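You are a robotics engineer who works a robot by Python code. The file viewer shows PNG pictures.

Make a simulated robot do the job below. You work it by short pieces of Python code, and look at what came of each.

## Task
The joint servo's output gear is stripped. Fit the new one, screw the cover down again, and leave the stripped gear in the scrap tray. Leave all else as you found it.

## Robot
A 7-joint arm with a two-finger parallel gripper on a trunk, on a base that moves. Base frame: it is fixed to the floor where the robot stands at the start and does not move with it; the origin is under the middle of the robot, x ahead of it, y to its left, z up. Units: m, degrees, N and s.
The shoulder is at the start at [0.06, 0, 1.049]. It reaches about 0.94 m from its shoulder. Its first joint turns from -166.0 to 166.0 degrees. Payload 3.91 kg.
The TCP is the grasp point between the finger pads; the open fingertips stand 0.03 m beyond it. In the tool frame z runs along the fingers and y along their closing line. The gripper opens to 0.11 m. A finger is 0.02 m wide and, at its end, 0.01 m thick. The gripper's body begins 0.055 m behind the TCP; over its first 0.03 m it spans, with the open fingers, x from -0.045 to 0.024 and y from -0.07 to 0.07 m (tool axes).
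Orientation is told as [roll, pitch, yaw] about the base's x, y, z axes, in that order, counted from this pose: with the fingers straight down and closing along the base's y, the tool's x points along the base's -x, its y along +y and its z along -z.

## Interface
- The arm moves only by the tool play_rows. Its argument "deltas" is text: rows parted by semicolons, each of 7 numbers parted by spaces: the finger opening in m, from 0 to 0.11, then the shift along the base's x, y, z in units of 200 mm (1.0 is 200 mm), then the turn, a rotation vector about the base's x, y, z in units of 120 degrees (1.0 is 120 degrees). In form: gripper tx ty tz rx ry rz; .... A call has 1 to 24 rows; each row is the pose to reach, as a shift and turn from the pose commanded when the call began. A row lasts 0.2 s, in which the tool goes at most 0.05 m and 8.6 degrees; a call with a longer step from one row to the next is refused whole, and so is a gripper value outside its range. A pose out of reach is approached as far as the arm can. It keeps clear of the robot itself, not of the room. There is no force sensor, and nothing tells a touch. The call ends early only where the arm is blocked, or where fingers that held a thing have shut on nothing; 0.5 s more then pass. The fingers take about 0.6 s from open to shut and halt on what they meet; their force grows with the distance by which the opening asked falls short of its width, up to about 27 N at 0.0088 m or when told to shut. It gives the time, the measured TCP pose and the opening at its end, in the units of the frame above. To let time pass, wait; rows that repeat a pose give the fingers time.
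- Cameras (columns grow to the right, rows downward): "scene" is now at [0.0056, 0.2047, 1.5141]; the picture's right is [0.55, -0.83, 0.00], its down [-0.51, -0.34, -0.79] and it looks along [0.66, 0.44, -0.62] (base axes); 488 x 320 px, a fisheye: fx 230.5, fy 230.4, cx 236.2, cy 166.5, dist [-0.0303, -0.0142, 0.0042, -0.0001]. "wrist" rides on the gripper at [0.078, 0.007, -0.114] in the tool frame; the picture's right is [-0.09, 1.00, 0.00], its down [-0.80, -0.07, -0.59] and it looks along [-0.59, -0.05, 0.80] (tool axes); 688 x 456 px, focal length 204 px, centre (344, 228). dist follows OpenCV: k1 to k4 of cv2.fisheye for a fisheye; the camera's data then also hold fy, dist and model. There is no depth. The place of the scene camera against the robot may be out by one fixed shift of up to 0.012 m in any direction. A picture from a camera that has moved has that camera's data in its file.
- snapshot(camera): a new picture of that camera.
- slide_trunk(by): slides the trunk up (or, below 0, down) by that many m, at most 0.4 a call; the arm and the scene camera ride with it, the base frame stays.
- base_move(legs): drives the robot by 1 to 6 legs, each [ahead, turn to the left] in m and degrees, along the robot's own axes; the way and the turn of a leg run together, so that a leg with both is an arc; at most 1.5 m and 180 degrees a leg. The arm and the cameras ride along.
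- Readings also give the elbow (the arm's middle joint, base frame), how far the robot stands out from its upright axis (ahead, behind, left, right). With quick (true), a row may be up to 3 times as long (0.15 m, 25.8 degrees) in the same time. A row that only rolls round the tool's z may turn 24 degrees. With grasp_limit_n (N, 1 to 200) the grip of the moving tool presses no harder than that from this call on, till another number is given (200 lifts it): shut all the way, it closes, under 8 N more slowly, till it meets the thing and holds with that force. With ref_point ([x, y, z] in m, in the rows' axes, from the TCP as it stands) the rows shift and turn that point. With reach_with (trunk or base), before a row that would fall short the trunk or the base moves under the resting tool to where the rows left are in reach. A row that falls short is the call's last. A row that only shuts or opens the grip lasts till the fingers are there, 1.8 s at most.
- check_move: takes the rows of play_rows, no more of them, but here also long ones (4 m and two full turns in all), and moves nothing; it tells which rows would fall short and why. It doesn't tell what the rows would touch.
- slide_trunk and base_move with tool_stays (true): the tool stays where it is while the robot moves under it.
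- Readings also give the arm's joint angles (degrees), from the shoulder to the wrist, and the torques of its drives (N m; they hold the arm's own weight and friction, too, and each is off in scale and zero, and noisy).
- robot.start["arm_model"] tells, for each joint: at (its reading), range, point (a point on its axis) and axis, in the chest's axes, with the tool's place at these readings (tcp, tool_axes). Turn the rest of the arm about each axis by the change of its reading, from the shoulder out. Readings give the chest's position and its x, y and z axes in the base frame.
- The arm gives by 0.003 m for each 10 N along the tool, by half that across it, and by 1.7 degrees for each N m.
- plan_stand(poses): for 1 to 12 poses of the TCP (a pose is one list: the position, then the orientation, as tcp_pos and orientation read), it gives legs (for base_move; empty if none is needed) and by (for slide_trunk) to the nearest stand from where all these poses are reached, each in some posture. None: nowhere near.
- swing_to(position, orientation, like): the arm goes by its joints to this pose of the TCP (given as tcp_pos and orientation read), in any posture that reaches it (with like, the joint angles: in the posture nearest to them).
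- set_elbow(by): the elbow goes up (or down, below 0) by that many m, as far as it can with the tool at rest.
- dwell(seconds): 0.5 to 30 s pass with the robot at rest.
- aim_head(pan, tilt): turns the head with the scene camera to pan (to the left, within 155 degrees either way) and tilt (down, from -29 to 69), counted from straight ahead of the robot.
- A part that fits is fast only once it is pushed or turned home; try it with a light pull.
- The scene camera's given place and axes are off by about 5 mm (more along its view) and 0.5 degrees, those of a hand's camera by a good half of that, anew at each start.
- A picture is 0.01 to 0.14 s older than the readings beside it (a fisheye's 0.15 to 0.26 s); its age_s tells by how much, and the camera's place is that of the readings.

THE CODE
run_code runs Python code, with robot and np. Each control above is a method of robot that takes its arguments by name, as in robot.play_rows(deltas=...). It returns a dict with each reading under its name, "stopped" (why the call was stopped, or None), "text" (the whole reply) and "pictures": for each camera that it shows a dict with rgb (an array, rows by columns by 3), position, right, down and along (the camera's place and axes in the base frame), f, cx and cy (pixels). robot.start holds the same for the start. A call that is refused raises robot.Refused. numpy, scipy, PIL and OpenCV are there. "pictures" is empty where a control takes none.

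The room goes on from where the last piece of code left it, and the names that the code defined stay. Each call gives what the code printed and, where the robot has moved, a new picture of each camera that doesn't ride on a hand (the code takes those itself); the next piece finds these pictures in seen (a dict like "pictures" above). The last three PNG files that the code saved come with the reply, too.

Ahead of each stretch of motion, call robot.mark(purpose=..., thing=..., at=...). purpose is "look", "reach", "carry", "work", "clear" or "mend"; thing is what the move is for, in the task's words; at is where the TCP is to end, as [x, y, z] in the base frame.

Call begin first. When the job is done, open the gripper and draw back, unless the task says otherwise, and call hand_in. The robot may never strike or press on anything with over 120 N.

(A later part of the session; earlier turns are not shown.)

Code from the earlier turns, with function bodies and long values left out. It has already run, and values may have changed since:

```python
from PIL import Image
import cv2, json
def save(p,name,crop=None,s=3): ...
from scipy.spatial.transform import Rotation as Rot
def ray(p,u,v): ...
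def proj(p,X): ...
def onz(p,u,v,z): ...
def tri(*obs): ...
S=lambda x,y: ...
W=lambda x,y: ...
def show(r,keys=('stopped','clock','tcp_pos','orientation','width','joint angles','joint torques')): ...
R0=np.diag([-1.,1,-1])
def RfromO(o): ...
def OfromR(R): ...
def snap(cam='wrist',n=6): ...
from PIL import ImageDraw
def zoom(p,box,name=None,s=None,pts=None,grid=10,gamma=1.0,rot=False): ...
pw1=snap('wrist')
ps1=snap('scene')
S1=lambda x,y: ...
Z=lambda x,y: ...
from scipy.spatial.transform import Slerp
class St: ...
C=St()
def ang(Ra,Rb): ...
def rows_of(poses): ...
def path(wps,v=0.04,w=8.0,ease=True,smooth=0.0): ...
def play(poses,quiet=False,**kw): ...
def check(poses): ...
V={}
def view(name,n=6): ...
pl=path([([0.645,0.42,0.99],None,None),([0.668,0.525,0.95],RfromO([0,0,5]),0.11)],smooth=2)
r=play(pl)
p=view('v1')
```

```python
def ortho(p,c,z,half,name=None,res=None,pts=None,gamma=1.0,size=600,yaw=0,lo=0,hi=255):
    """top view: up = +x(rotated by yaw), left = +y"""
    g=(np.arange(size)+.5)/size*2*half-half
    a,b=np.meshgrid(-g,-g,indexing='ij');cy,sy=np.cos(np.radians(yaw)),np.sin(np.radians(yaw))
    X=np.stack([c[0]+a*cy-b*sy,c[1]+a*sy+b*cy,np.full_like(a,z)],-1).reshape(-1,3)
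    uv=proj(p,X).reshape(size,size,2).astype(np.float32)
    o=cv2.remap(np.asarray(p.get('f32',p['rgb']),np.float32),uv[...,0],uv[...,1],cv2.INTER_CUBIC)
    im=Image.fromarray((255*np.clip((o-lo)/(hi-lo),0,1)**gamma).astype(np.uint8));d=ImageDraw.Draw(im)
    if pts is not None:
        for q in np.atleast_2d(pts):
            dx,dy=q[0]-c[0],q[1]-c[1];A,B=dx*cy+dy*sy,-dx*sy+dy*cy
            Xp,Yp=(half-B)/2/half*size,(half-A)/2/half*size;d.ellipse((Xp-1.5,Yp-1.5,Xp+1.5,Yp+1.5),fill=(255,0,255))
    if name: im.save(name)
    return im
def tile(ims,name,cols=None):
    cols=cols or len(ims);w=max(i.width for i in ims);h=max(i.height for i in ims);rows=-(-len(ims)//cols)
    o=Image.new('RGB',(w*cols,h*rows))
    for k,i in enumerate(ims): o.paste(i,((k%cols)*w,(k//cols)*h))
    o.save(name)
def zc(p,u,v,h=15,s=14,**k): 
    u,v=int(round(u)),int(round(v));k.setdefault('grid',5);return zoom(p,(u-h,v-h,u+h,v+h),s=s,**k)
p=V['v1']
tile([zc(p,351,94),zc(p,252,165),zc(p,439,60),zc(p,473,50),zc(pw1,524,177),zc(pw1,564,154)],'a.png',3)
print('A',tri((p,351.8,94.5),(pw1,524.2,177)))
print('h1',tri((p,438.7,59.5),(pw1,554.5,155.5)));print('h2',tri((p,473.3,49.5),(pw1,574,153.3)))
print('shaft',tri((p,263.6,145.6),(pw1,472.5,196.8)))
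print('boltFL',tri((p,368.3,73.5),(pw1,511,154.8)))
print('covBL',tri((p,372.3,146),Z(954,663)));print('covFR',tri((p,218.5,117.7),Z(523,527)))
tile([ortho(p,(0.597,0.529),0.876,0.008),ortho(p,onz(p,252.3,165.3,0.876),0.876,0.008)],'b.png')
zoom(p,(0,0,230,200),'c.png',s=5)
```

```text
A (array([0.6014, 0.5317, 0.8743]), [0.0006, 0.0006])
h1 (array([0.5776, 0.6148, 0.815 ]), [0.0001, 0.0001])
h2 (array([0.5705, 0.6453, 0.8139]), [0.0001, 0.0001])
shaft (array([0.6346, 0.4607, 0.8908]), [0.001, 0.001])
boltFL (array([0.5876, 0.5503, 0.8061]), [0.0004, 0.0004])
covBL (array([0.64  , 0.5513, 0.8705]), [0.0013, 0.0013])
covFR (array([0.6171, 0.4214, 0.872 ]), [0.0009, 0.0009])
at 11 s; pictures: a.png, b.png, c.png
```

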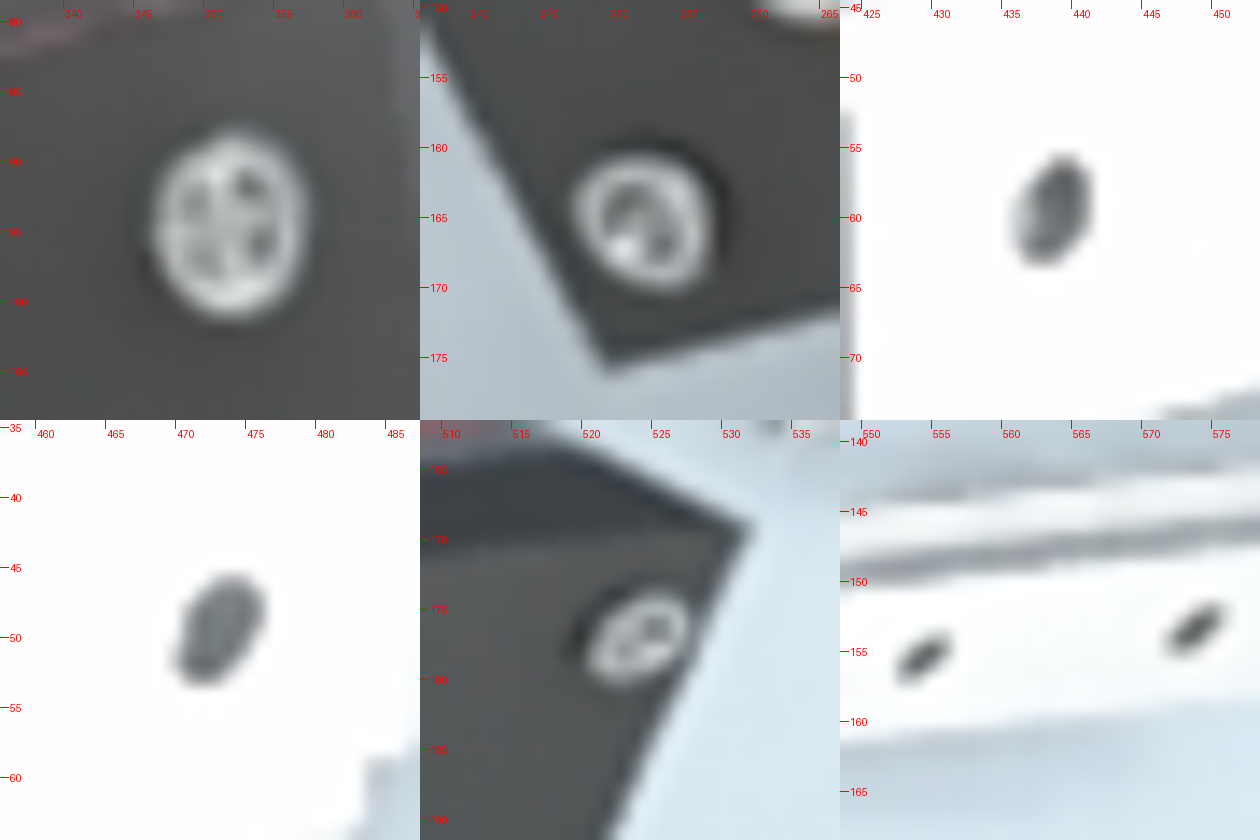

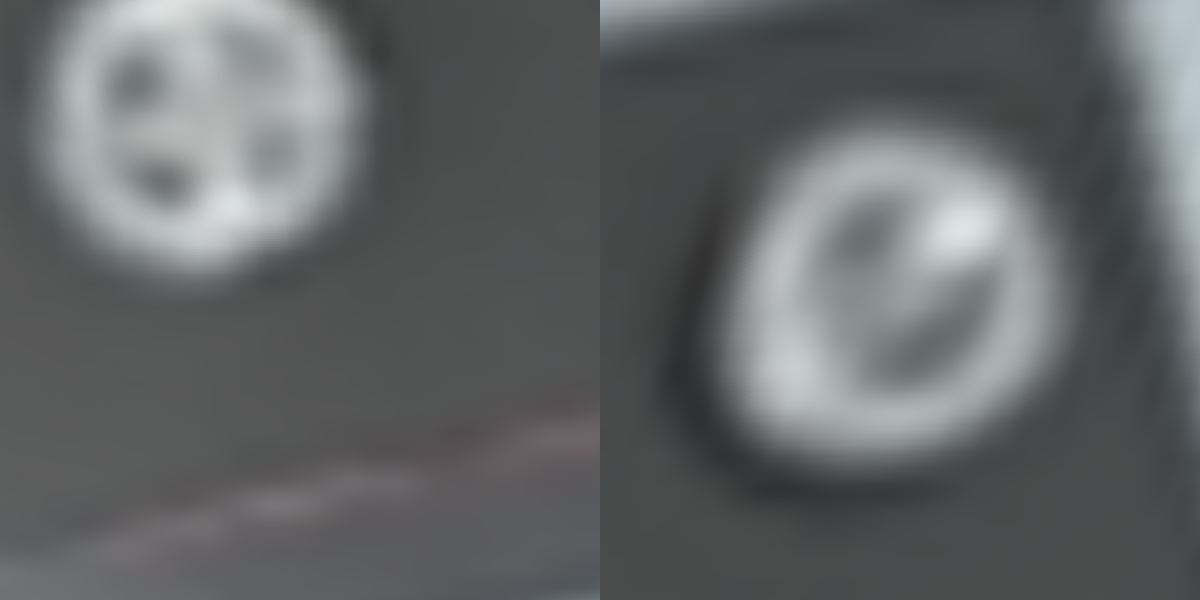

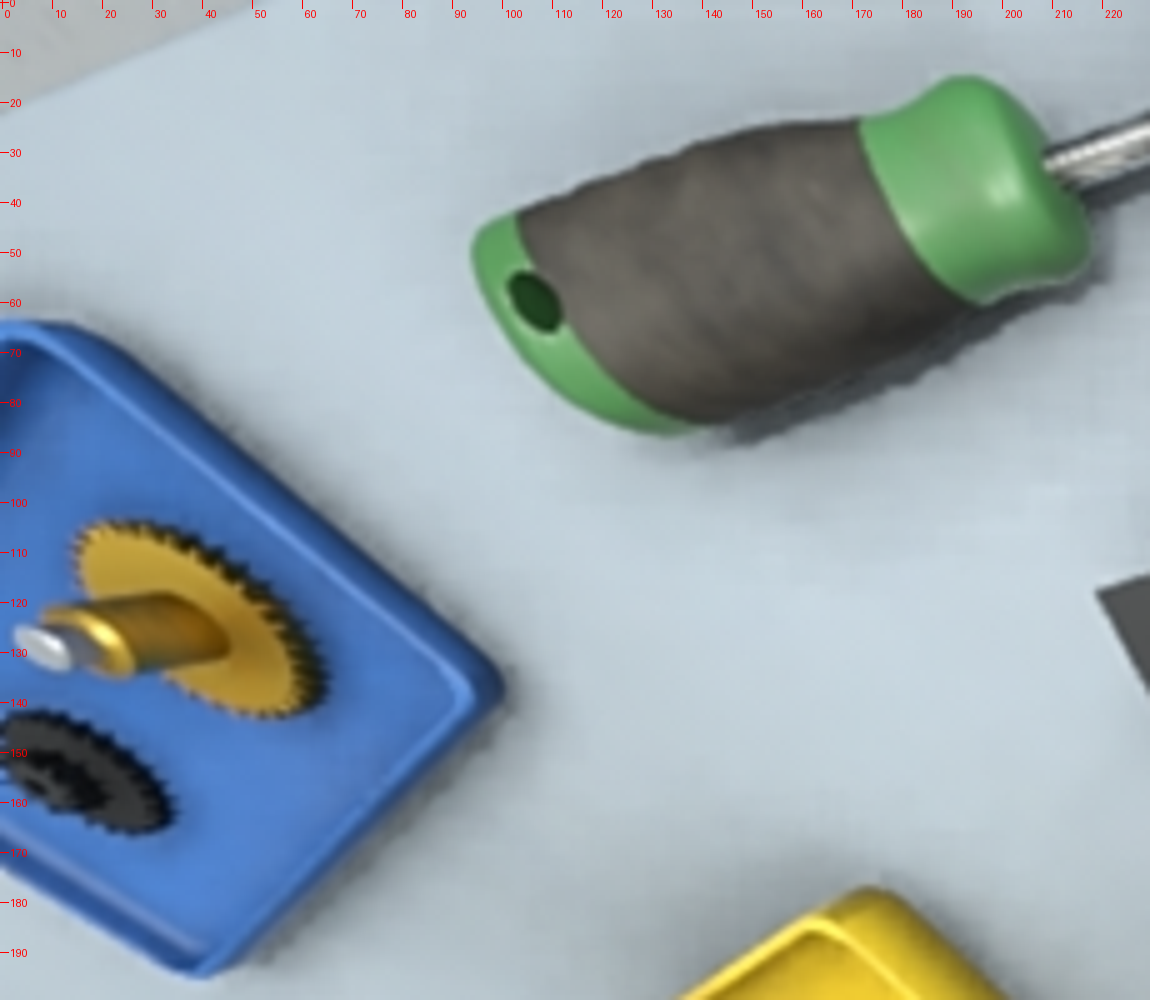

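```python
pl=path([([0.572,0.43,0.945],RfromO([0,0,-74]),0.06)])
check(pl)
robot.mark(purpose='reach',thing='screwdriver',at=[0.574,0.345,0.83])
r=play(pl)
p=view('v2')
zoom(p,(0,0,688,300),'a.png',s=2,grid=20)
ps2=snap('scene');zoom(ps2,(190,100,310,230),'b.png')
```

```text
every row is in reach
t 14.1 tcp [0.572, 0.4307, 0.9454] [0.2, 0.2, -74.1] err mm [0.  0.7 0.4] deg [ 0.25 -0.14 -0.1 ] w 0.0589 
   q [-29.9, 22.9, -22.4, 117.3, 13.0, 41.8, 85.7] tau [0.83, -15.15, -2.43, -4.97, -0.07, 0.09, -0.08]
at 14 s; pictures: scene, a.png, b.png
```

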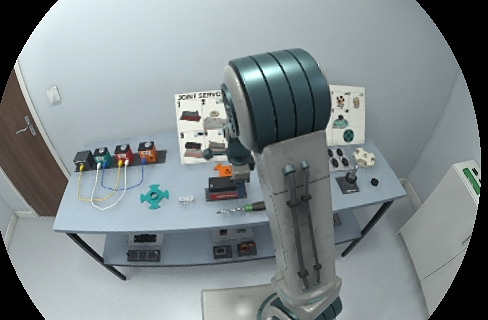

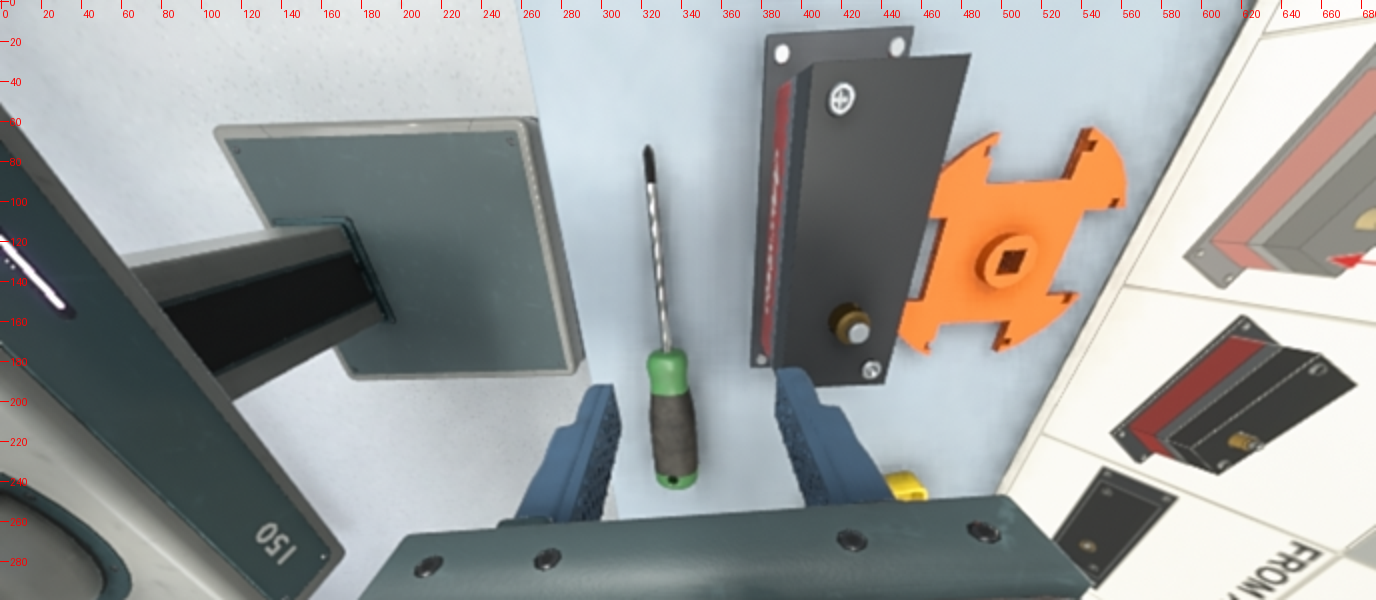

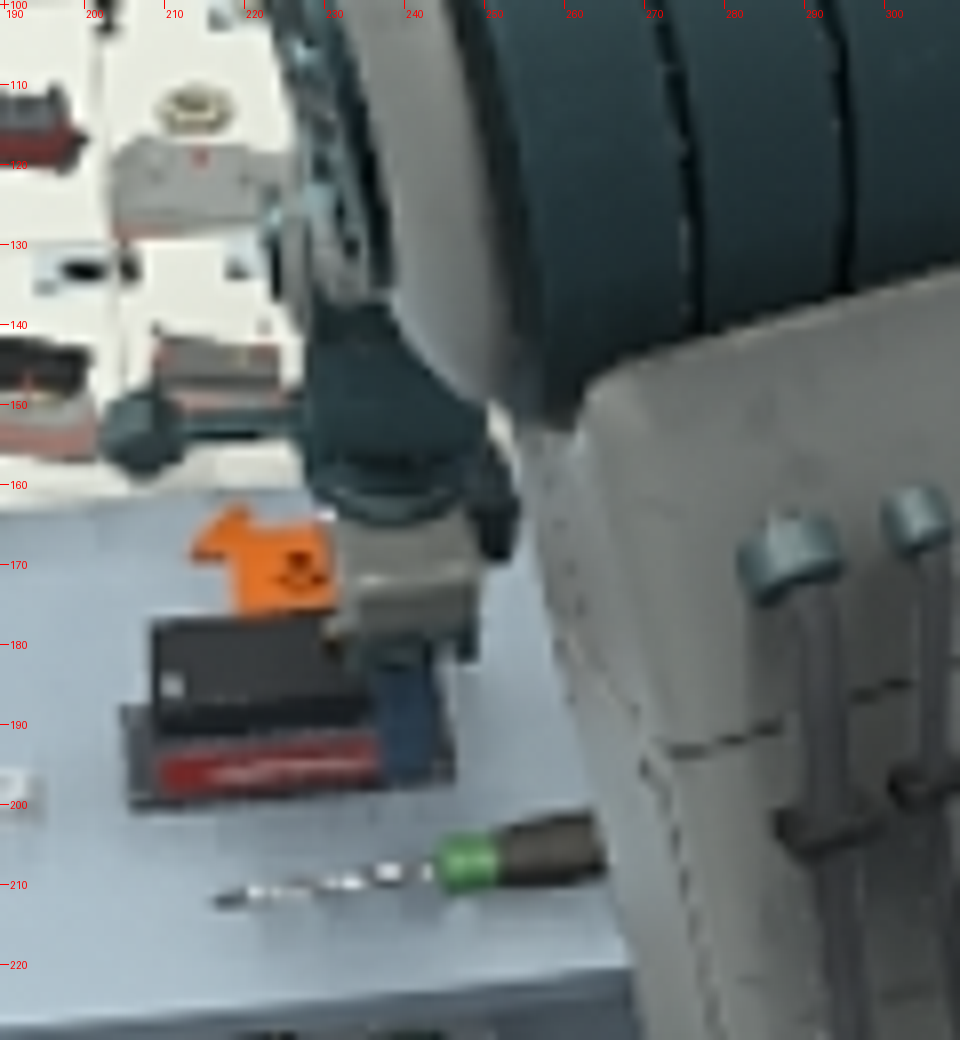

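```python
from scipy import ndimage as ndi
from scipy.optimize import least_squares
def gray(p): return p['f32'].mean(2)
def blob(p,u,v,h=9,sign=1,ch=None):
    """centre of the filled outline of a light (sign 1) or dark blob"""
    g=gray(p) if ch is None else p['f32'][...,ch];s=8;u0,v0=int(round(u))-h,int(round(v))-h
    a=cv2.resize(g[v0:v0+2*h+1,u0:u0+2*h+1]*sign,None,fx=s,fy=s,interpolation=cv2.INTER_CUBIC)
    c=a[(h-3)*s:(h+4)*s,(h-3)*s:(h+4)*s];hi=np.percentile(c,85);lo=np.percentile(a,30)
    m=ndi.binary_fill_holes(a>(hi+lo)/2);L,n=ndi.label(m)
    l=L[int((v-v0+.5)*s),int((u-u0+.5)*s)]
    if l==0: return None
    y,x=np.nonzero(L==l)
    if x.min()==0 or y.min()==0 or x.max()==a.shape[1]-1 or y.max()==a.shape[0]-1: return None
    return np.array([u0+(x.mean()+.5)/s-.5,v0+(y.mean()+.5)/s-.5])
def edgepts(p,a,b,h=3,n=20,t0=.1,t1=.9,mn=6):
    a,b=np.array(a,float),np.array(b,float);d=(b-a)/np.linalg.norm(b-a);nn=np.array([-d[1],d[0]]);g=gray(p);out=[]
    s=np.arange(-h,h+.01,.1)
    for t in np.linspace(t0,t1,n):
        c=a+(b-a)*t;q=c+s[:,None]*nn
        if q[:,0].min()<1 or q[:,1].min()<1 or q[:,0].max()>686 or q[:,1].max()>454: continue
        pr=np.mean([cv2.remap(g,(q[:,0]+k*d[0]).astype(np.float32)[None],(q[:,1]+k*d[1]).astype(np.float32)[None],cv2.INTER_CUBIC)[0] for k in(-1,0,1)],0)
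        gr=np.abs(ndi.gaussian_filter1d(pr,5,order=1,mode='nearest'))*10;i=gr.argmax()
        if gr[i]<mn or i<3 or i>len(s)-4: continue
        w=np.clip(gr-.6*gr[i],0,None)*(np.abs(s-s[i])<1.5);out.append(c+nn*(w@s)/w.sum())
    return np.array(out)
def fitline(P):
    for it in range(3):
        m=P.mean(0);n=np.linalg.svd(P-m)[2][1];e=np.abs((P-m)@n);P=P[e<max(.15,2.5*np.median(e)*1.48)]
    return np.r_[n,-n@m]
def corner(p,c,a,b,L=25):
    c=np.array(c,float);ls=[]
    for e in(a,b):
        e=np.array(e,float);l=np.linalg.norm(e-c);ls.append(fitline(edgepts(p,c,e,t0=3/l,t1=min(L,l-2.5)/l)))
    x=np.cross(*ls);return x[:2]/x[2]
OBS={}
def ob(vn,name,uv,sig=.25):
    if uv is None: print('miss',vn,name);return
    OBS[(vn,name)]=(np.array(uv,float),sig)
v0,v1,v2=V['v0'],V['v1'],V['v2']
for vn,d in dict(v0=dict(bFL=(511,154.8),bFR=(425,164),shaft=(472.5,196.8)),v1=dict(bFL=(368.3,73.5),bBL=(375.5,127.5),shaft=(263.6,145.6)),v2=dict(bFL=(390.5,26),bBL=(448.5,23),shaft=(429,166))).items():
    for k,(u,v) in d.items():
        b=blob(V[vn],u,v,h=8,ch=2);print(vn,k,b);ob(vn,k,(u,v) if b is None else b,.4 if b is None else .25)
ob('v0','A',(524.3,177.0),.35);ob('v1','A',blob(v1,351.8,94.5));ob('v1','B',(252.2,165.3),.35)
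ob('v0','h1',blob(v0,554.5,155.5,4,-1));ob('v0','h2',blob(v0,574,153.3,4,-1));ob('v1','h1',blob(v1,438.7,59.5,8,-1),.35);ob('v1','h2',blob(v1,473,49.5,8,-1))
ob('v1','cBL',corner(v1,(372.3,146),(371,134),(300,164)));ob('v1','cFR',corner(v1,(218.5,117.7),(233,113.5),(249,176)));ob('v1','cBR',corner(v1,(249,176),(218.5,117.7),(372.3,146)))
ob('v1','pFL',corner(v1,(373.7,63.3),(230,106),(381.6,132)));ob('v1','pBL',corner(v1,(381.6,132),(373.7,63.3),(371,134.6)));ob('v1','pFR',corner(v1,(230.2,106),(373.7,63.3),(233.3,113.3)),.4)
ob('v0','cBL',corner(v0,(518.5,200),(532,169),(470,204.3)));ob('v0','cFL',corner(v0,(532.3,169),(518.5,200),(519,163)));ob('v0','cFR',(446.7,177.3),.6)
ob('v0','pFL',corner(v0,(515.5,149.5),(420.6,160),(512.5,159)));ob('v0','pFR',corner(v0,(420.6,160),(515.5,149.5),(416.7,193)))
tile([zoom(v2,(370,5,495,70),s=10),zoom(v2,(365,140,490,205),s=10)],'a.png',1)
tile([zc(v2,324,84,20,12,gamma=.6),zc(v2,335,228,20,12),zc(v2,333,185,20,12),zc(v0,497,116,20,12,gamma=.6),zc(v0,385,134,20,12),zc(v2,505,130,20,12)],'b.png',3)
```

```text
v0 bFL None
v0 bFR [425.1866 164.1215]
v0 shaft [472.7445 197.0622]
v1 bFL [368.3605  73.5265]
v1 bBL [375.5655 127.5809]
v1 shaft [263.572  145.6556]
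v2 bFL [390.5539  26.3571]
v2 bBL [448.3016  22.8876]
v2 shaft [429.1115 166.13  ]
at 14 s; pictures: a.png, b.png
```

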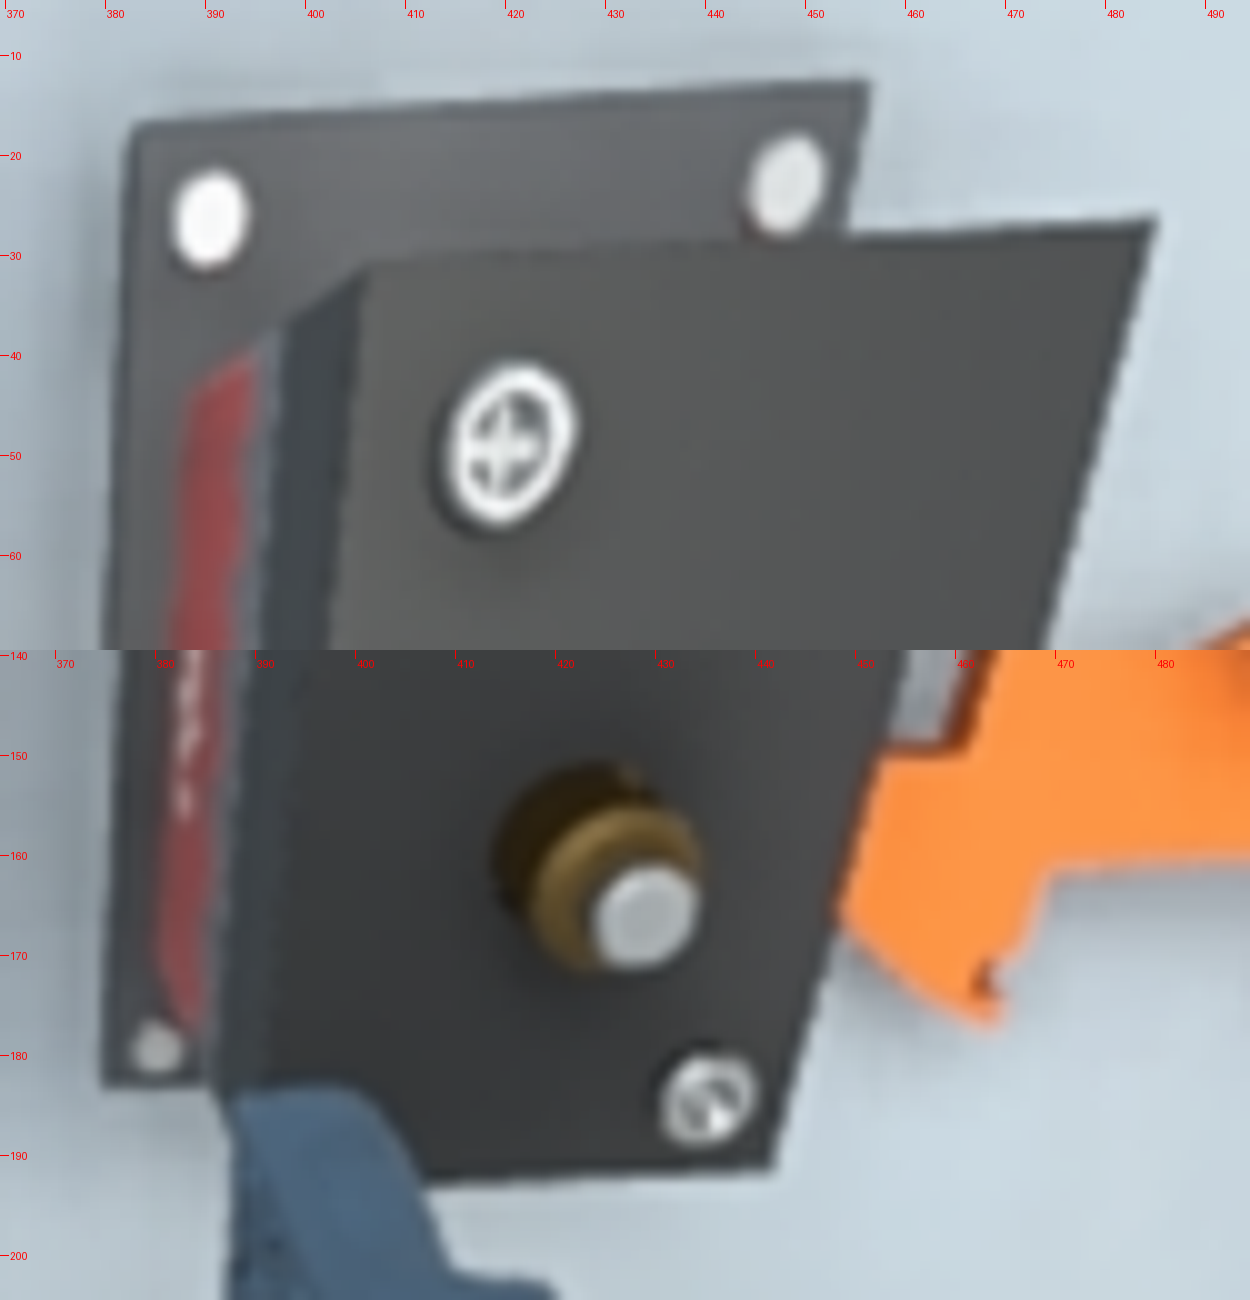

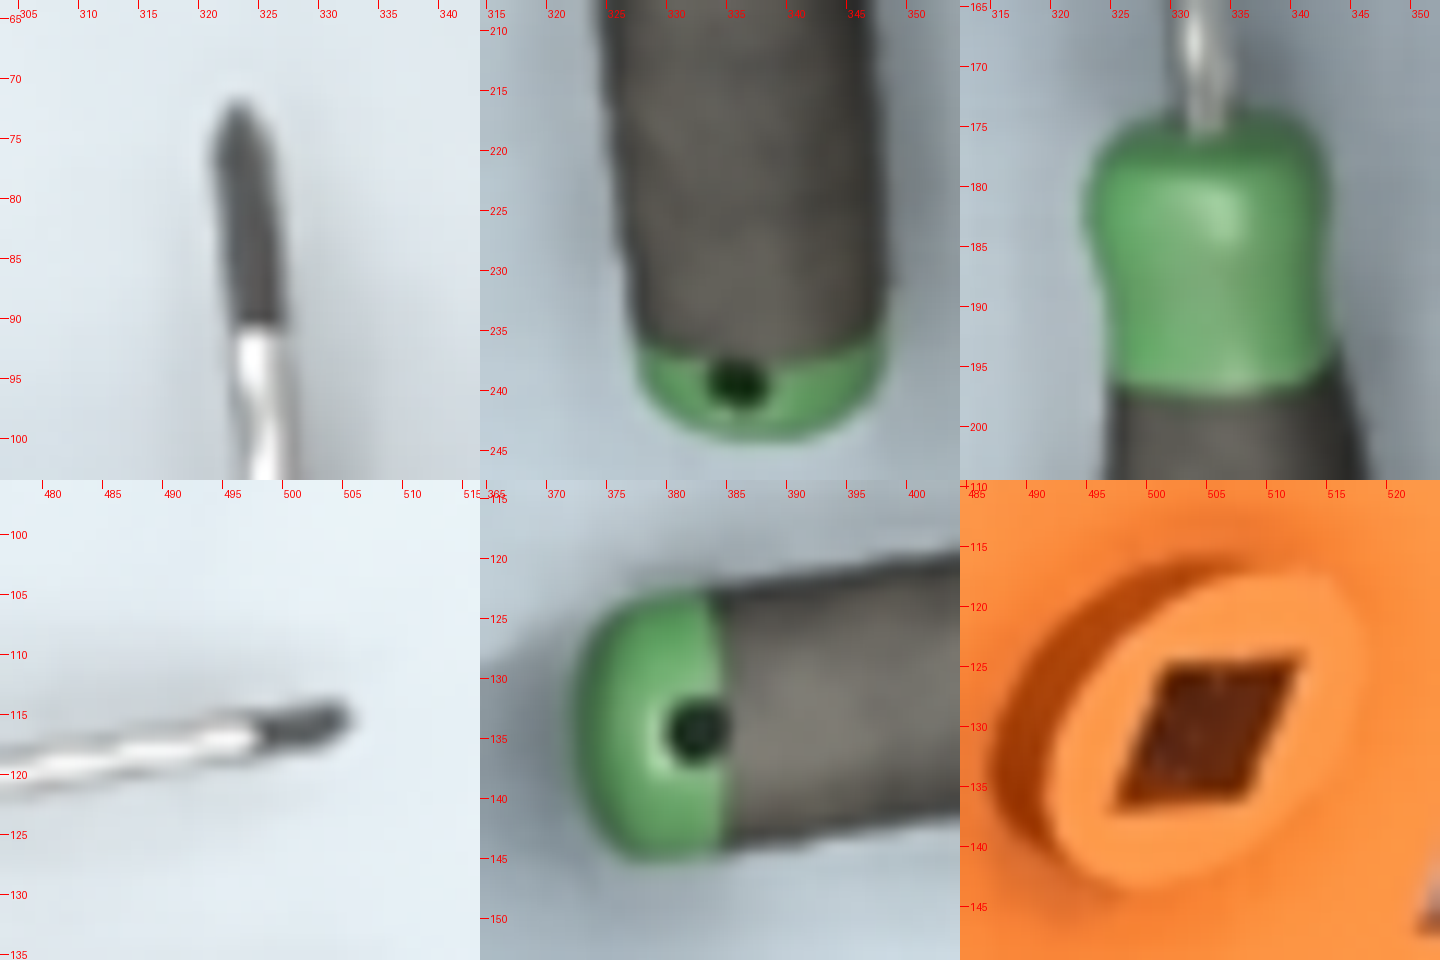

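```python
ob('v2','A',blob(v2,420.7,48.8,12));ob('v2','B',(435.3,184.5),.35);ob('v2','bFR',(380.2,179.3),.4)
ob('v2','cBL',corner(v2,(485.3,26),(454,28),(474,69)));ob('v2','cBR',corner(v2,(442,191.7),(407,193.2),(448,167)));ob('v2','cFL',(406.3,30.5),.6)
ob('v2','pFL',corner(v2,(382.3,16.7),(456.5,12.3),(379.5,69)),.6);ob('v2','pBL',corner(v2,(456.5,12.3),(382.3,16.7),(454.2,27.5)));ob('v2','pFR',corner(v2,(374.5,183.3),(376,140),(385.5,183.3)),.5)
ob('v2','sq',(504.9,130.7));ob('v1','sq',blob(v1,321.5,207,8,-1,0),.35)
ob('v2','sdtip',(323.2,71.8),.4);ob('v0','sdtip',(505.7,115.2),.5);ob('v2','sdband',(324.7,90.6),.4);ob('v0','sdband',(497.6,116.5),.6)
ob('v2','sdhole',(336,239.4),.4);ob('v0','sdhole',(382.6,134.4),.4);ob('v1','sdhole',(106.3,59.9),.5)
ob('v1','ngear',(8,129),.6);ob('v0','ngear',(370-539/7-.5,250-626/7-.5),.4)
def camR(p):
    M=np.stack([p['right'],p['down'],p['along']],1);u,_,vt=np.linalg.svd(M);return u@vt
for k,p in V.items():
    Rt=RfromO(p['read']['orientation']);t=np.array(p['read']['tcp_pos'])
    print(k,Rt.T@(p['position']-t),Rot.from_matrix(Rt.T@camR(p)).as_rotvec(degrees=True),'| cmd',p['cR'].T@(p['position']-p['cp']),Rot.from_matrix(p['cR'].T@camR(p)).as_rotvec(degrees=True))
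```

```text
v0 [ 0.0777  0.0063 -0.1124] [-27.5613 -30.1509  91.4117] | cmd [ 0.077   0.0061 -0.1132] [-27.5554 -30.1603  91.4404]
v1 [ 0.0765  0.0068 -0.1134] [-27.536  -29.9954  91.485 ] | cmd [ 0.0763  0.0068 -0.1136] [-27.5919 -29.9492  91.6134]
v2 [ 0.0776  0.0064 -0.1144] [-27.6531 -30.0169  91.5852] | cmd [ 0.0779  0.0063 -0.1151] [-27.6198 -29.7419  91.7804]
at 14 s; pictures: none, as the robot has not moved
```

```python
HE0t=np.array([0.0774,0.0065,-0.1139]);HE0R=Rot.from_rotvec([-27.58,-30.04,91.51],degrees=True).as_matrix()
class Cal: pass
K=Cal();K.t=HE0t.copy();K.R=HE0R.copy();K.f=204.4;K.cx=343.75;K.cy=227.75;K.k1=0;K.P={};K.pose={}
def prior_pose(p):
    Rr=RfromO(p['read']['orientation']);tr=np.array(p['read']['tcp_pos'])
    Rc=camR(p)@HE0R.T;tc=p['position']-Rc@HE0t
    R=Rot.from_matrix([Rr,Rc]).mean().as_matrix()
    return ((tr+tc)/2 if p.get('contact') else (tr+tc+p['cp'])/3),R
def pcam(Xc,f,cx,cy,k1=0):
    x=Xc[...,:2]/Xc[...,2:];return np.array([cx,cy])+f*x*(1+k1*(x**2).sum(-1,keepdims=True))
LEVEL=[['cFL','cFR','cBL','cBR'],['bFL','bFR','bBL','bBR'],['A','B'],['h1','h2']]
EXTRA=[]
def BA(verbose=True,fitk=False):
    cnt={}
    for (v,n) in OBS: cnt[n]=cnt.get(n,0)+1
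    names=[n for n in cnt if cnt[n]>1];vs=sorted({v for v,n in OBS if n in names})
    keys=[k for k in OBS if k[1] in names];vi=np.array([vs.index(k[0]) for k in keys]);ni=np.array([names.index(k[1]) for k in keys])
    uv=np.array([OBS[k][0] for k in keys]);sg=np.array([OBS[k][1] for k in keys])[:,None]
    P0=np.array([K.P[n] if n in K.P else tri(*[(V[v],*OBS[(v,m)][0]) for v,m in keys if m==n])[0] for n in names])
    pr=[prior_pose(V[v]) for v in vs];t0=np.array([a for a,b in pr]);Rp=np.array([b for a,b in pr]);nv=len(vs)
    def un(x):
        ht=HE0t+x[:3]*1e-3;hR=Rot.from_rotvec(x[3:6],degrees=True).as_matrix()@HE0R;intr=(204.4+x[6],343.75+x[7],227.75+x[8],x[9]*1e-2)
        d=x[10:10+6*nv].reshape(nv,6);t=t0+d[:,:3]*1e-3;R=Rot.from_rotvec(d[:,3:],degrees=True).as_matrix()@Rp
        return ht,hR,intr,d,t,R,P0+x[10+6*nv:].reshape(-1,3)*1e-3
    def res(x,raw=False):
        ht,hR,intr,d,t,R,P=un(x)
        Xt=np.einsum('nji,nj->ni',R[vi],P[ni]-t[vi]);e=pcam((Xt-ht)@hR,*intr)-uv
        if raw: return e
        e=(e/sg).ravel();e=np.sign(e)*np.sqrt(8*(np.sqrt(1+e*e/4)-1))
        o=[e,x[:3]/2.5,x[3:6]/.3,[x[6]/.1,x[7]/.3,x[8]/.3,x[9]/(1 if fitk else 1e-3)],(d[:,:3]/.45).ravel(),(d[:,3:]/.1).ravel()]
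        for L in LEVEL:
            z=np.array([P[names.index(n),2] for n in L if n in names])
            if len(z)>1:o.append((z-z.mean())/1e-4)
        for fn in EXTRA: o.append(fn(ht,hR,intr))
        return np.concatenate(o)
    s=least_squares(res,np.zeros(10+6*nv+3*len(names)),diff_step=None,jac='3-point')
    ht,hR,intr,d,t,R,P=un(s.x);sd=np.sqrt(np.diag(np.linalg.inv(s.jac.T@s.jac)))
    K.t,K.R=ht,hR;K.f,K.cx,K.cy,K.k1=intr;K.P.update(dict(zip(names,P)));K.pose.update({v:(t[i],R[i]) for i,v in enumerate(vs)})
    e=res(s.x,True);print('HE',s.x[:10].round(2),'\n sd',sd[:10].round(2),'rms',np.sqrt((e**2).mean()).round(3),'cost',round(s.cost,1))
    print('big',[(k,e[i].round(1)) for i,k in enumerate(keys) if np.abs(e[i]).max()>.7])
    if verbose:
        for i,v in enumerate(vs): print(v,d[i].round(2),'vs cmd',((t[i]-V[v]['cp'])*1e3).round(2),Rot.from_matrix(R[i]@V[v]['cR'].T).as_rotvec(degrees=True).round(2))
        for i,n in enumerate(names): print(n,P[i],sd[10+6*nv+3*i:][:3].round(1))
def cam(p,pose=None):
    """picture with the calibrated camera"""
    if isinstance(p,str): pose=pose or K.pose.get(p);p=V[p]
    t,R=pose or prior_pose(p);M=R@K.R;q=dict(p);q.update(position=t+R@K.t,right=M[:,0],down=M[:,1],along=M[:,2],f=K.f,cx=K.cx,cy=K.cy,tp=t,tR=R);return q
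BA(False,True);BA()
```

```text
HE [-1.39 -2.78 -0.   -0.18 -0.12  0.1  -0.01 -0.07 -0.1  -0.1 ] 
 sd [0.66 0.66 2.5  0.12 0.16 0.16 0.1  0.27 0.29 0.19] rms 0.403 cost 40.1
big [(('v1', 'pFL'), array([-0.1, -1.2])), (('v0', 'pFL'), array([-0.9,  2.6])), (('v2', 'pFL'), array([ 1.9, -1. ]))]
HE [-1.46 -2.87 -0.01 -0.2  -0.08  0.11 -0.   -0.06 -0.12 -0.  ] 
 sd [0.64 0.64 2.5  0.12 0.14 0.16 0.1  0.27 0.28 0.  ] rms 0.404 cost 40.2
big [(('v1', 'pFL'), array([-0.1, -1.2])), (('v0', 'pFL'), array([-0.9,  2.6])), (('v2', 'pFL'), array([ 1.9, -1. ]))]
v0 [ 0.06 -0.    0.03  0.01 -0.05  0.02] vs cmd [ 0.49 -0.18  0.09] [-0.03 -0.09  0.01]
v1 [ 0.02 -0.01 -0.38  0.    0.03 -0.02] vs cmd [ 0.4   0.18 -0.44] [ 0.1   0.07 -0.1 ]
v2 [-0.08  0.01  0.35  0.02 -0.02 -0.01] vs cmd [-0.1   0.52  0.79] [ 0.26 -0.2  -0.13]
bFL [0.5899 0.5479 0.8118] [0.6 0.6 2.8]
bFR [0.6223 0.4099 0.8118] [0.6 0.7 2.8]
shaft [0.6362 0.4594 0.894 ] [0.5 0.5 2.6]
bBL [0.6386 0.5594 0.8118] [0.6 0.6 2.8]
A [0.6034 0.5294 0.879 ] [0.5 0.5 2.7]
B [0.6571 0.4396 0.879 ] [0.7 0.7 2.7]
h1 [0.5801 0.6111 0.8211] [0.7 0.9 3. ]
h2 [0.5732 0.6402 0.8211] [0.7 1.1 3. ]
cBL [0.6419 0.5484 0.8747] [0.6 0.5 2.7]
cFR [0.619  0.4205 0.8747] [0.5 0.7 2.7]
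cBR [0.6691 0.4323 0.8747] [0.6 0.7 2.7]
pFL [0.5811 0.5514 0.8206] [0.6 0.6 3. ]
pBL [0.6434 0.5672 0.8105] [0.9 0.8 3.6]
pFR [0.6172 0.401  0.8079] [0.6 0.6 2.8]
cFL [0.592  0.5368 0.8748] [0.6 0.6 2.7]
sq [0.7345 0.4917 0.8234] [2.7 0.7 4.5]
sdtip [0.5359 0.5054 0.8096] [0.7 0.6 3. ]
sdband [0.5395 0.4909 0.8146] [0.7 0.6 3.1]
sdhole [0.5799 0.321  0.8368] [0.7 0.8 2.7]
ngear [0.6328 0.1895 0.8398] [1.  1.1 2.8]
at 14 s; pictures: none, as the robot has not moved
```

```python
for k in list(OBS):
    if k[1] in('pFL','pFR'): del OBS[k]
BA(False)
tile([zc(v1,268,205,22,13,gamma=.6),zc(v1,432,195,22,13,gamma=.6),zc(v2,300,205,22,13,gamma=.6),zc(v2,396,198,22,13,gamma=.6)],'a.png',2)
AM=robot.start['arm_model'];A_at=np.array(AM['at']);A_p=np.array(AM['point']);A_a=np.array(AM['axis']);A_a/=np.linalg.norm(A_a,axis=1)[:,None];A_r=np.array(AM['range'])
def chest():
    r=C.last;return np.array(r['chest position']),np.array(r['chest axes']).T
def fk(q,ch=None,full=False):
    cp,cR=ch or chest();R=cR.copy();t=cp.copy();ps_=[];ax=[]
    Rs=Rot.from_rotvec(A_a*np.radians(np.array(q)-A_at)[:,None]).as_matrix()
    for i in range(7):
        ps_.append(R@A_p[i]+t);ax.append(R@A_a[i]);t=t+R@(A_p[i]-Rs[i]@A_p[i]);R=R@Rs[i]
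    p=R@np.array(AM['tcp'])+t;Rt=R@np.array(AM['tool_axes']).T
    return (p,Rt,np.array(ps_),np.array(ax)) if full else (p,Rt)
def jac(q,ch=None,pt=None):
    p,R,P,A=fk(q,ch,True);return np.vstack([np.cross(A,(p if pt is None else pt)-P).T,A.T]),p,R
def ik(p,R,q,ch=None):
    q=np.array(q,float)
    for i in range(40):
        J,p0,Rq=jac(q,ch);e=np.r_[p-p0,Rot.from_matrix(R@Rq.T).as_rotvec()]
        if np.abs(e).max()<1e-5:break
        dq=np.degrees(J.T@np.linalg.solve(J@J.T+1e-5*np.eye(6),e));q+=dq*min(1,10/np.abs(dq).max())
    return q
for cp,cR,r_ in C.log: p_,R_=fk(r_['joint angles']);print((p_-cp)*1e3,OfromR(R_))
zoom(v2,(480,0,688,330),'b.png',s=4,grid=0)
```

```text
HE [-1.36 -2.87 -0.01 -0.22 -0.13  0.09 -0.   -0.03 -0.07 -0.  ] 
 sd [0.65 0.65 2.5  0.12 0.14 0.16 0.1  0.27 0.28 0.  ] rms 0.118 cost 5.4
big []
[-0.3498  0.3199 -0.0215] [0.0863 0.0945 4.8587]
[-0.8002  0.8019  1.6771] [  0.2949   0.1278 -74.1694]
at 14 s; pictures: a.png, b.png
```

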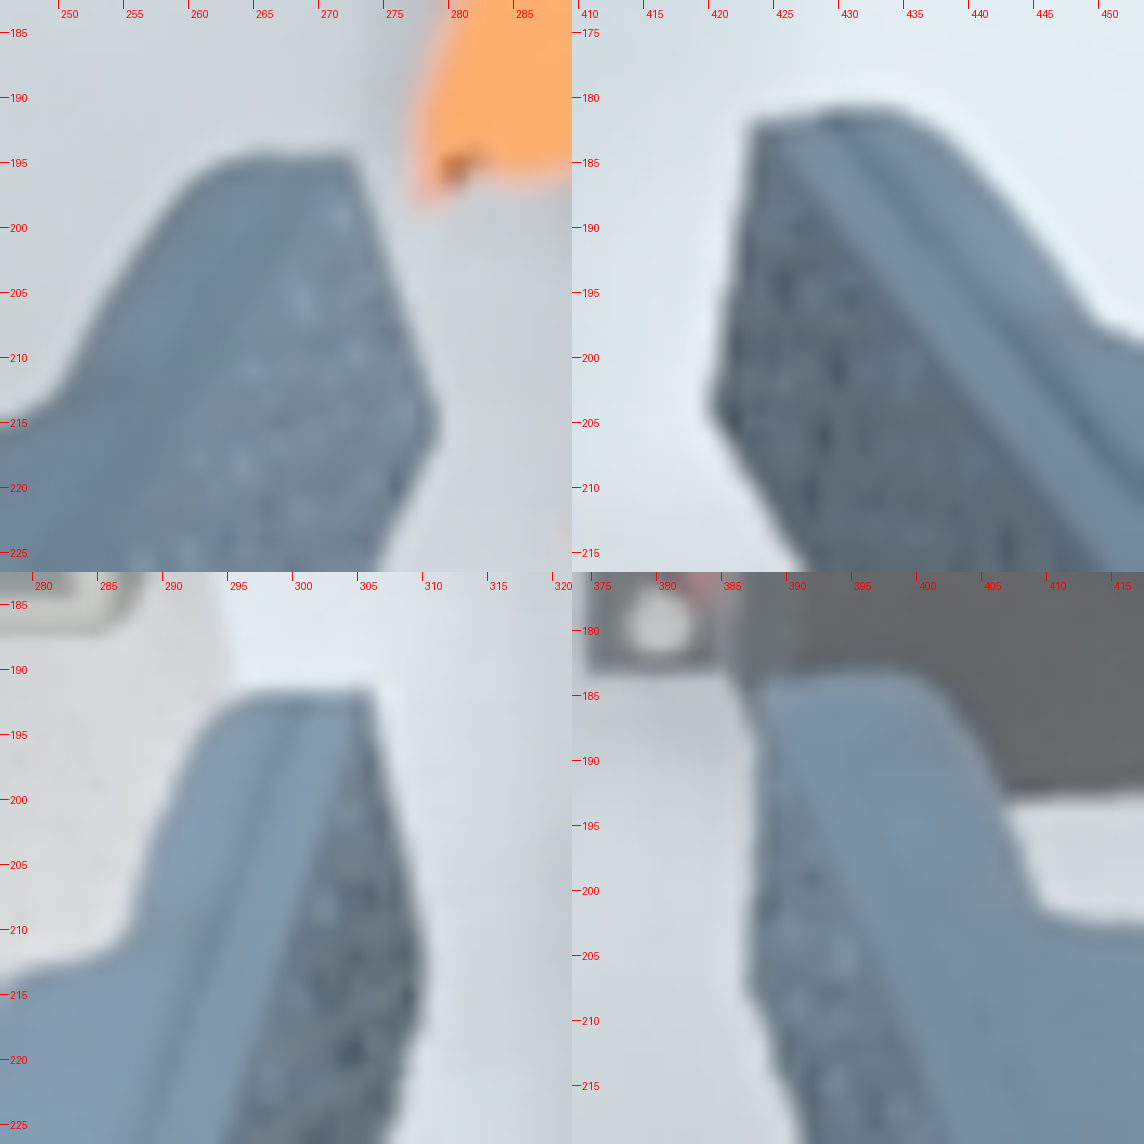

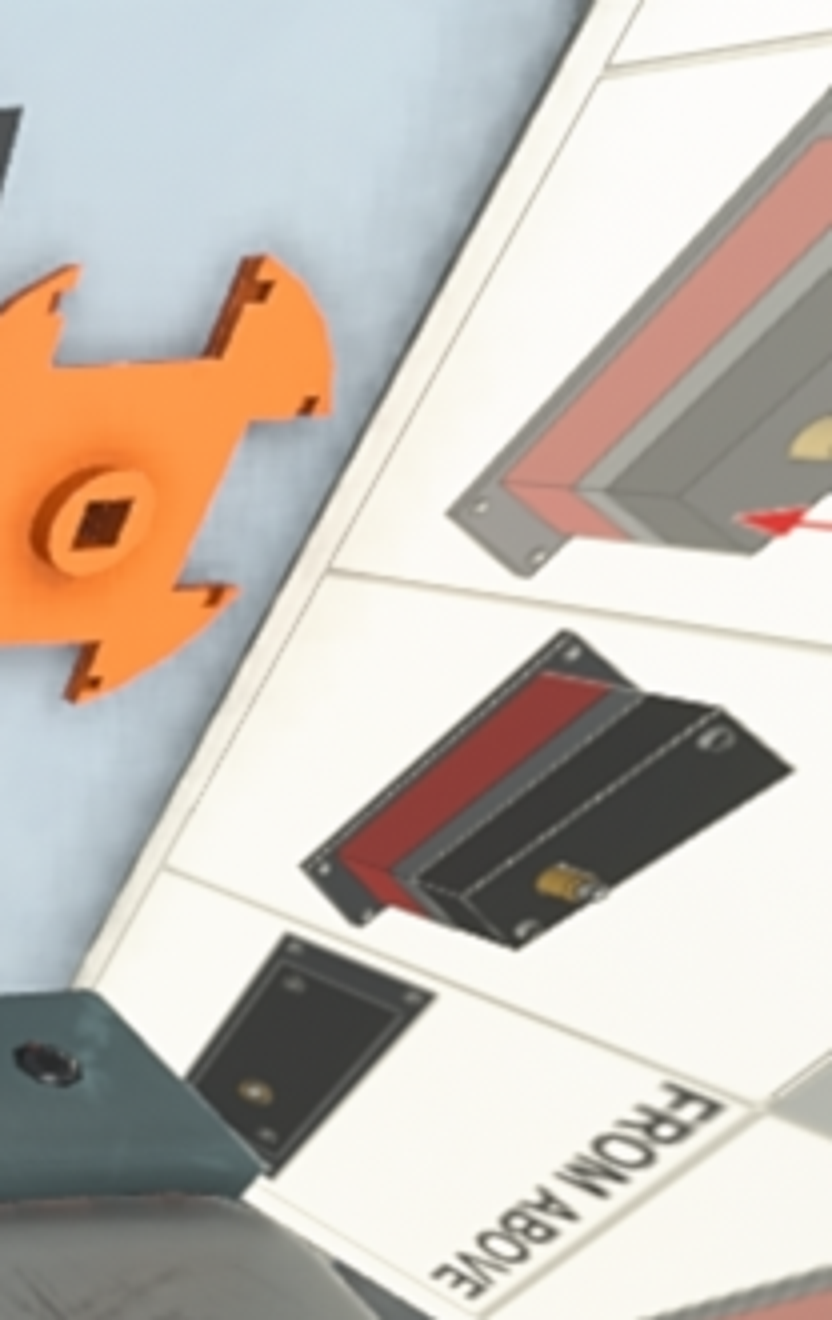

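```python
def tcam(): return dict(position=K.t,right=K.R[:,0],down=K.R[:,1],along=K.R[:,2],f=K.f,cx=K.cx,cy=K.cy)
FT=[(-.0549,1,272.7,194.3),(-.0549,-1,279.6,215.5),(.0549,1,423.2,181.6),(.0549,-1,420.0,204.0),(-.02945,1,306.1,191.4),(-.02945,-1,310.5,213.2),(.02945,1,387.3,184.6),(.02945,-1,387,206.6)]
for y,s,u,v in FT: print(y,onz(tcam(),u,v,0.03))
```

```text
-0.0549 [ 0.0073 -0.0575  0.03  ]
-0.0549 [-0.0124 -0.0575  0.03  ]
0.0549 [0.0073 0.0582 0.03  ]
0.0549 [-0.0121  0.0583  0.03  ]
-0.02945 [ 0.0074 -0.031   0.03  ]
-0.02945 [-0.0126 -0.0314  0.03  ]
0.02945 [0.0074 0.0314 0.03  ]
0.02945 [-0.012   0.0318  0.03  ]
at 14 s; pictures: none, as the robot has not moved
```

```python
def sil(q,a,d,ss,rfun,h=4):
    out=[]
    for s in ss:
        c=a+d*s;n=np.cross(d,c-q['position']);n/=np.linalg.norm(n)
        for sg in(1,-1):
            e=proj(q,[c+sg*n*rfun(s)-d*.001,c+sg*n*rfun(s)+d*.001])
            P=edgepts(q,e[0],e[1],h=h,n=1,t0=.5,t1=.5,mn=8)
            if len(P): out.append((s,sg,*P[0]))
    return np.array(out)
a=np.array([0.5359,0.5054,0.812]);d=np.array([0.5799,0.321,0.822])-a;d/=np.linalg.norm(d)
kn=np.array([.128,.14,.15,.16,.17,.184]);rk=np.array([.013,.015,.016,.016,.016,.0155])
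for it in range(3):
    rays=[];ims=[]
    for vn in('v0','v1','v2'):
        q=cam(vn);E=np.vstack([sil(q,a,d,np.arange(.13,.184,.003),lambda s:np.interp(s,kn,rk),h=3)]+([sil(q,a,d,np.arange(.006,.013,.001),lambda s:.0025,h=2)] if vn!='v1' else []))
        rays+=[ray(q,u,v) for _,_,u,v in E];m=E[:,2:];ims.append(zoom(q,(*(m.min(0)-25),*(m.max(0)+25)),s=4,pts=np.vstack([m,proj(q,a+np.arange(0,.21,.01)[:,None]*d)])))
    O=np.array([o for o,_ in rays]);D=np.array([x for _,x in rays]);e1=np.cross(d,[0,0,1]);e2=np.cross(e1,d)
    def rs(x):
        aa=a+x[0]*e1+x[1]*e2;dd=d+x[2]*e1+x[3]*e2;dd/=np.linalg.norm(dd);N=np.cross(dd,D);N/=np.linalg.norm(N,axis=1)[:,None]
        M=np.cross(N,D);s=((O-aa)*M).sum(1)/(M@dd)
        return (np.abs(((O-aa)*N).sum(1))-np.where(s<.05,x[4],np.interp(s,kn,x[5:])))*1e3
    s=least_squares(rs,np.r_[0,0,0,0,.0025,rk],loss='cauchy',f_scale=.3);x=s.x
    a=a+x[0]*e1+x[1]*e2;d=d+x[2]*e1+x[3]*e2;d/=np.linalg.norm(d);rk=x[5:]
    print(a,d,np.degrees(np.arctan2(d[1],d[0])),np.degrees(np.arcsin(d[2])),x[4:],np.median(np.abs(s.fun)),'bottom',(a[2]+d[2]*kn-rk))
tile(ims,'a.png',2);SDa,SDd=a.copy(),d.copy()
print((onz(cam('v0'),372.3,134.5,.824)-a)@d,(onz(cam('v0'),440.5,125,.82)-a)@d)
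```

```text
[0.5362 0.5054 0.8114] [ 0.2433 -0.9679  0.0634] -75.88921619448037 3.6365847368155926 [0.0026 0.0124 0.0146 0.0155 0.0157 0.0159 0.0158] 0.1146242733275453 bottom [0.8071 0.8057 0.8054 0.8059 0.8063 0.8073]
[0.5362 0.5055 0.8115] [ 0.2437 -0.9679  0.0618] -75.8663026770923 3.540357994680955 [0.0026 0.0124 0.0147 0.0156 0.0157 0.016  0.0158] 0.13691462853514594 bottom [0.807  0.8054 0.8051 0.8056 0.806  0.8071]
[0.5362 0.5054 0.8115] [ 0.2437 -0.9678  0.0626] -75.86952832390975 3.5899937631621244 [0.0026 0.0123 0.0147 0.0156 0.0157 0.016  0.0157] 0.12422601637181174 bottom [0.8071 0.8055 0.8053 0.8058 0.8062 0.8072]
0.20353280950258248 0.10050325082091577
at 14 s; pictures: a.png
```

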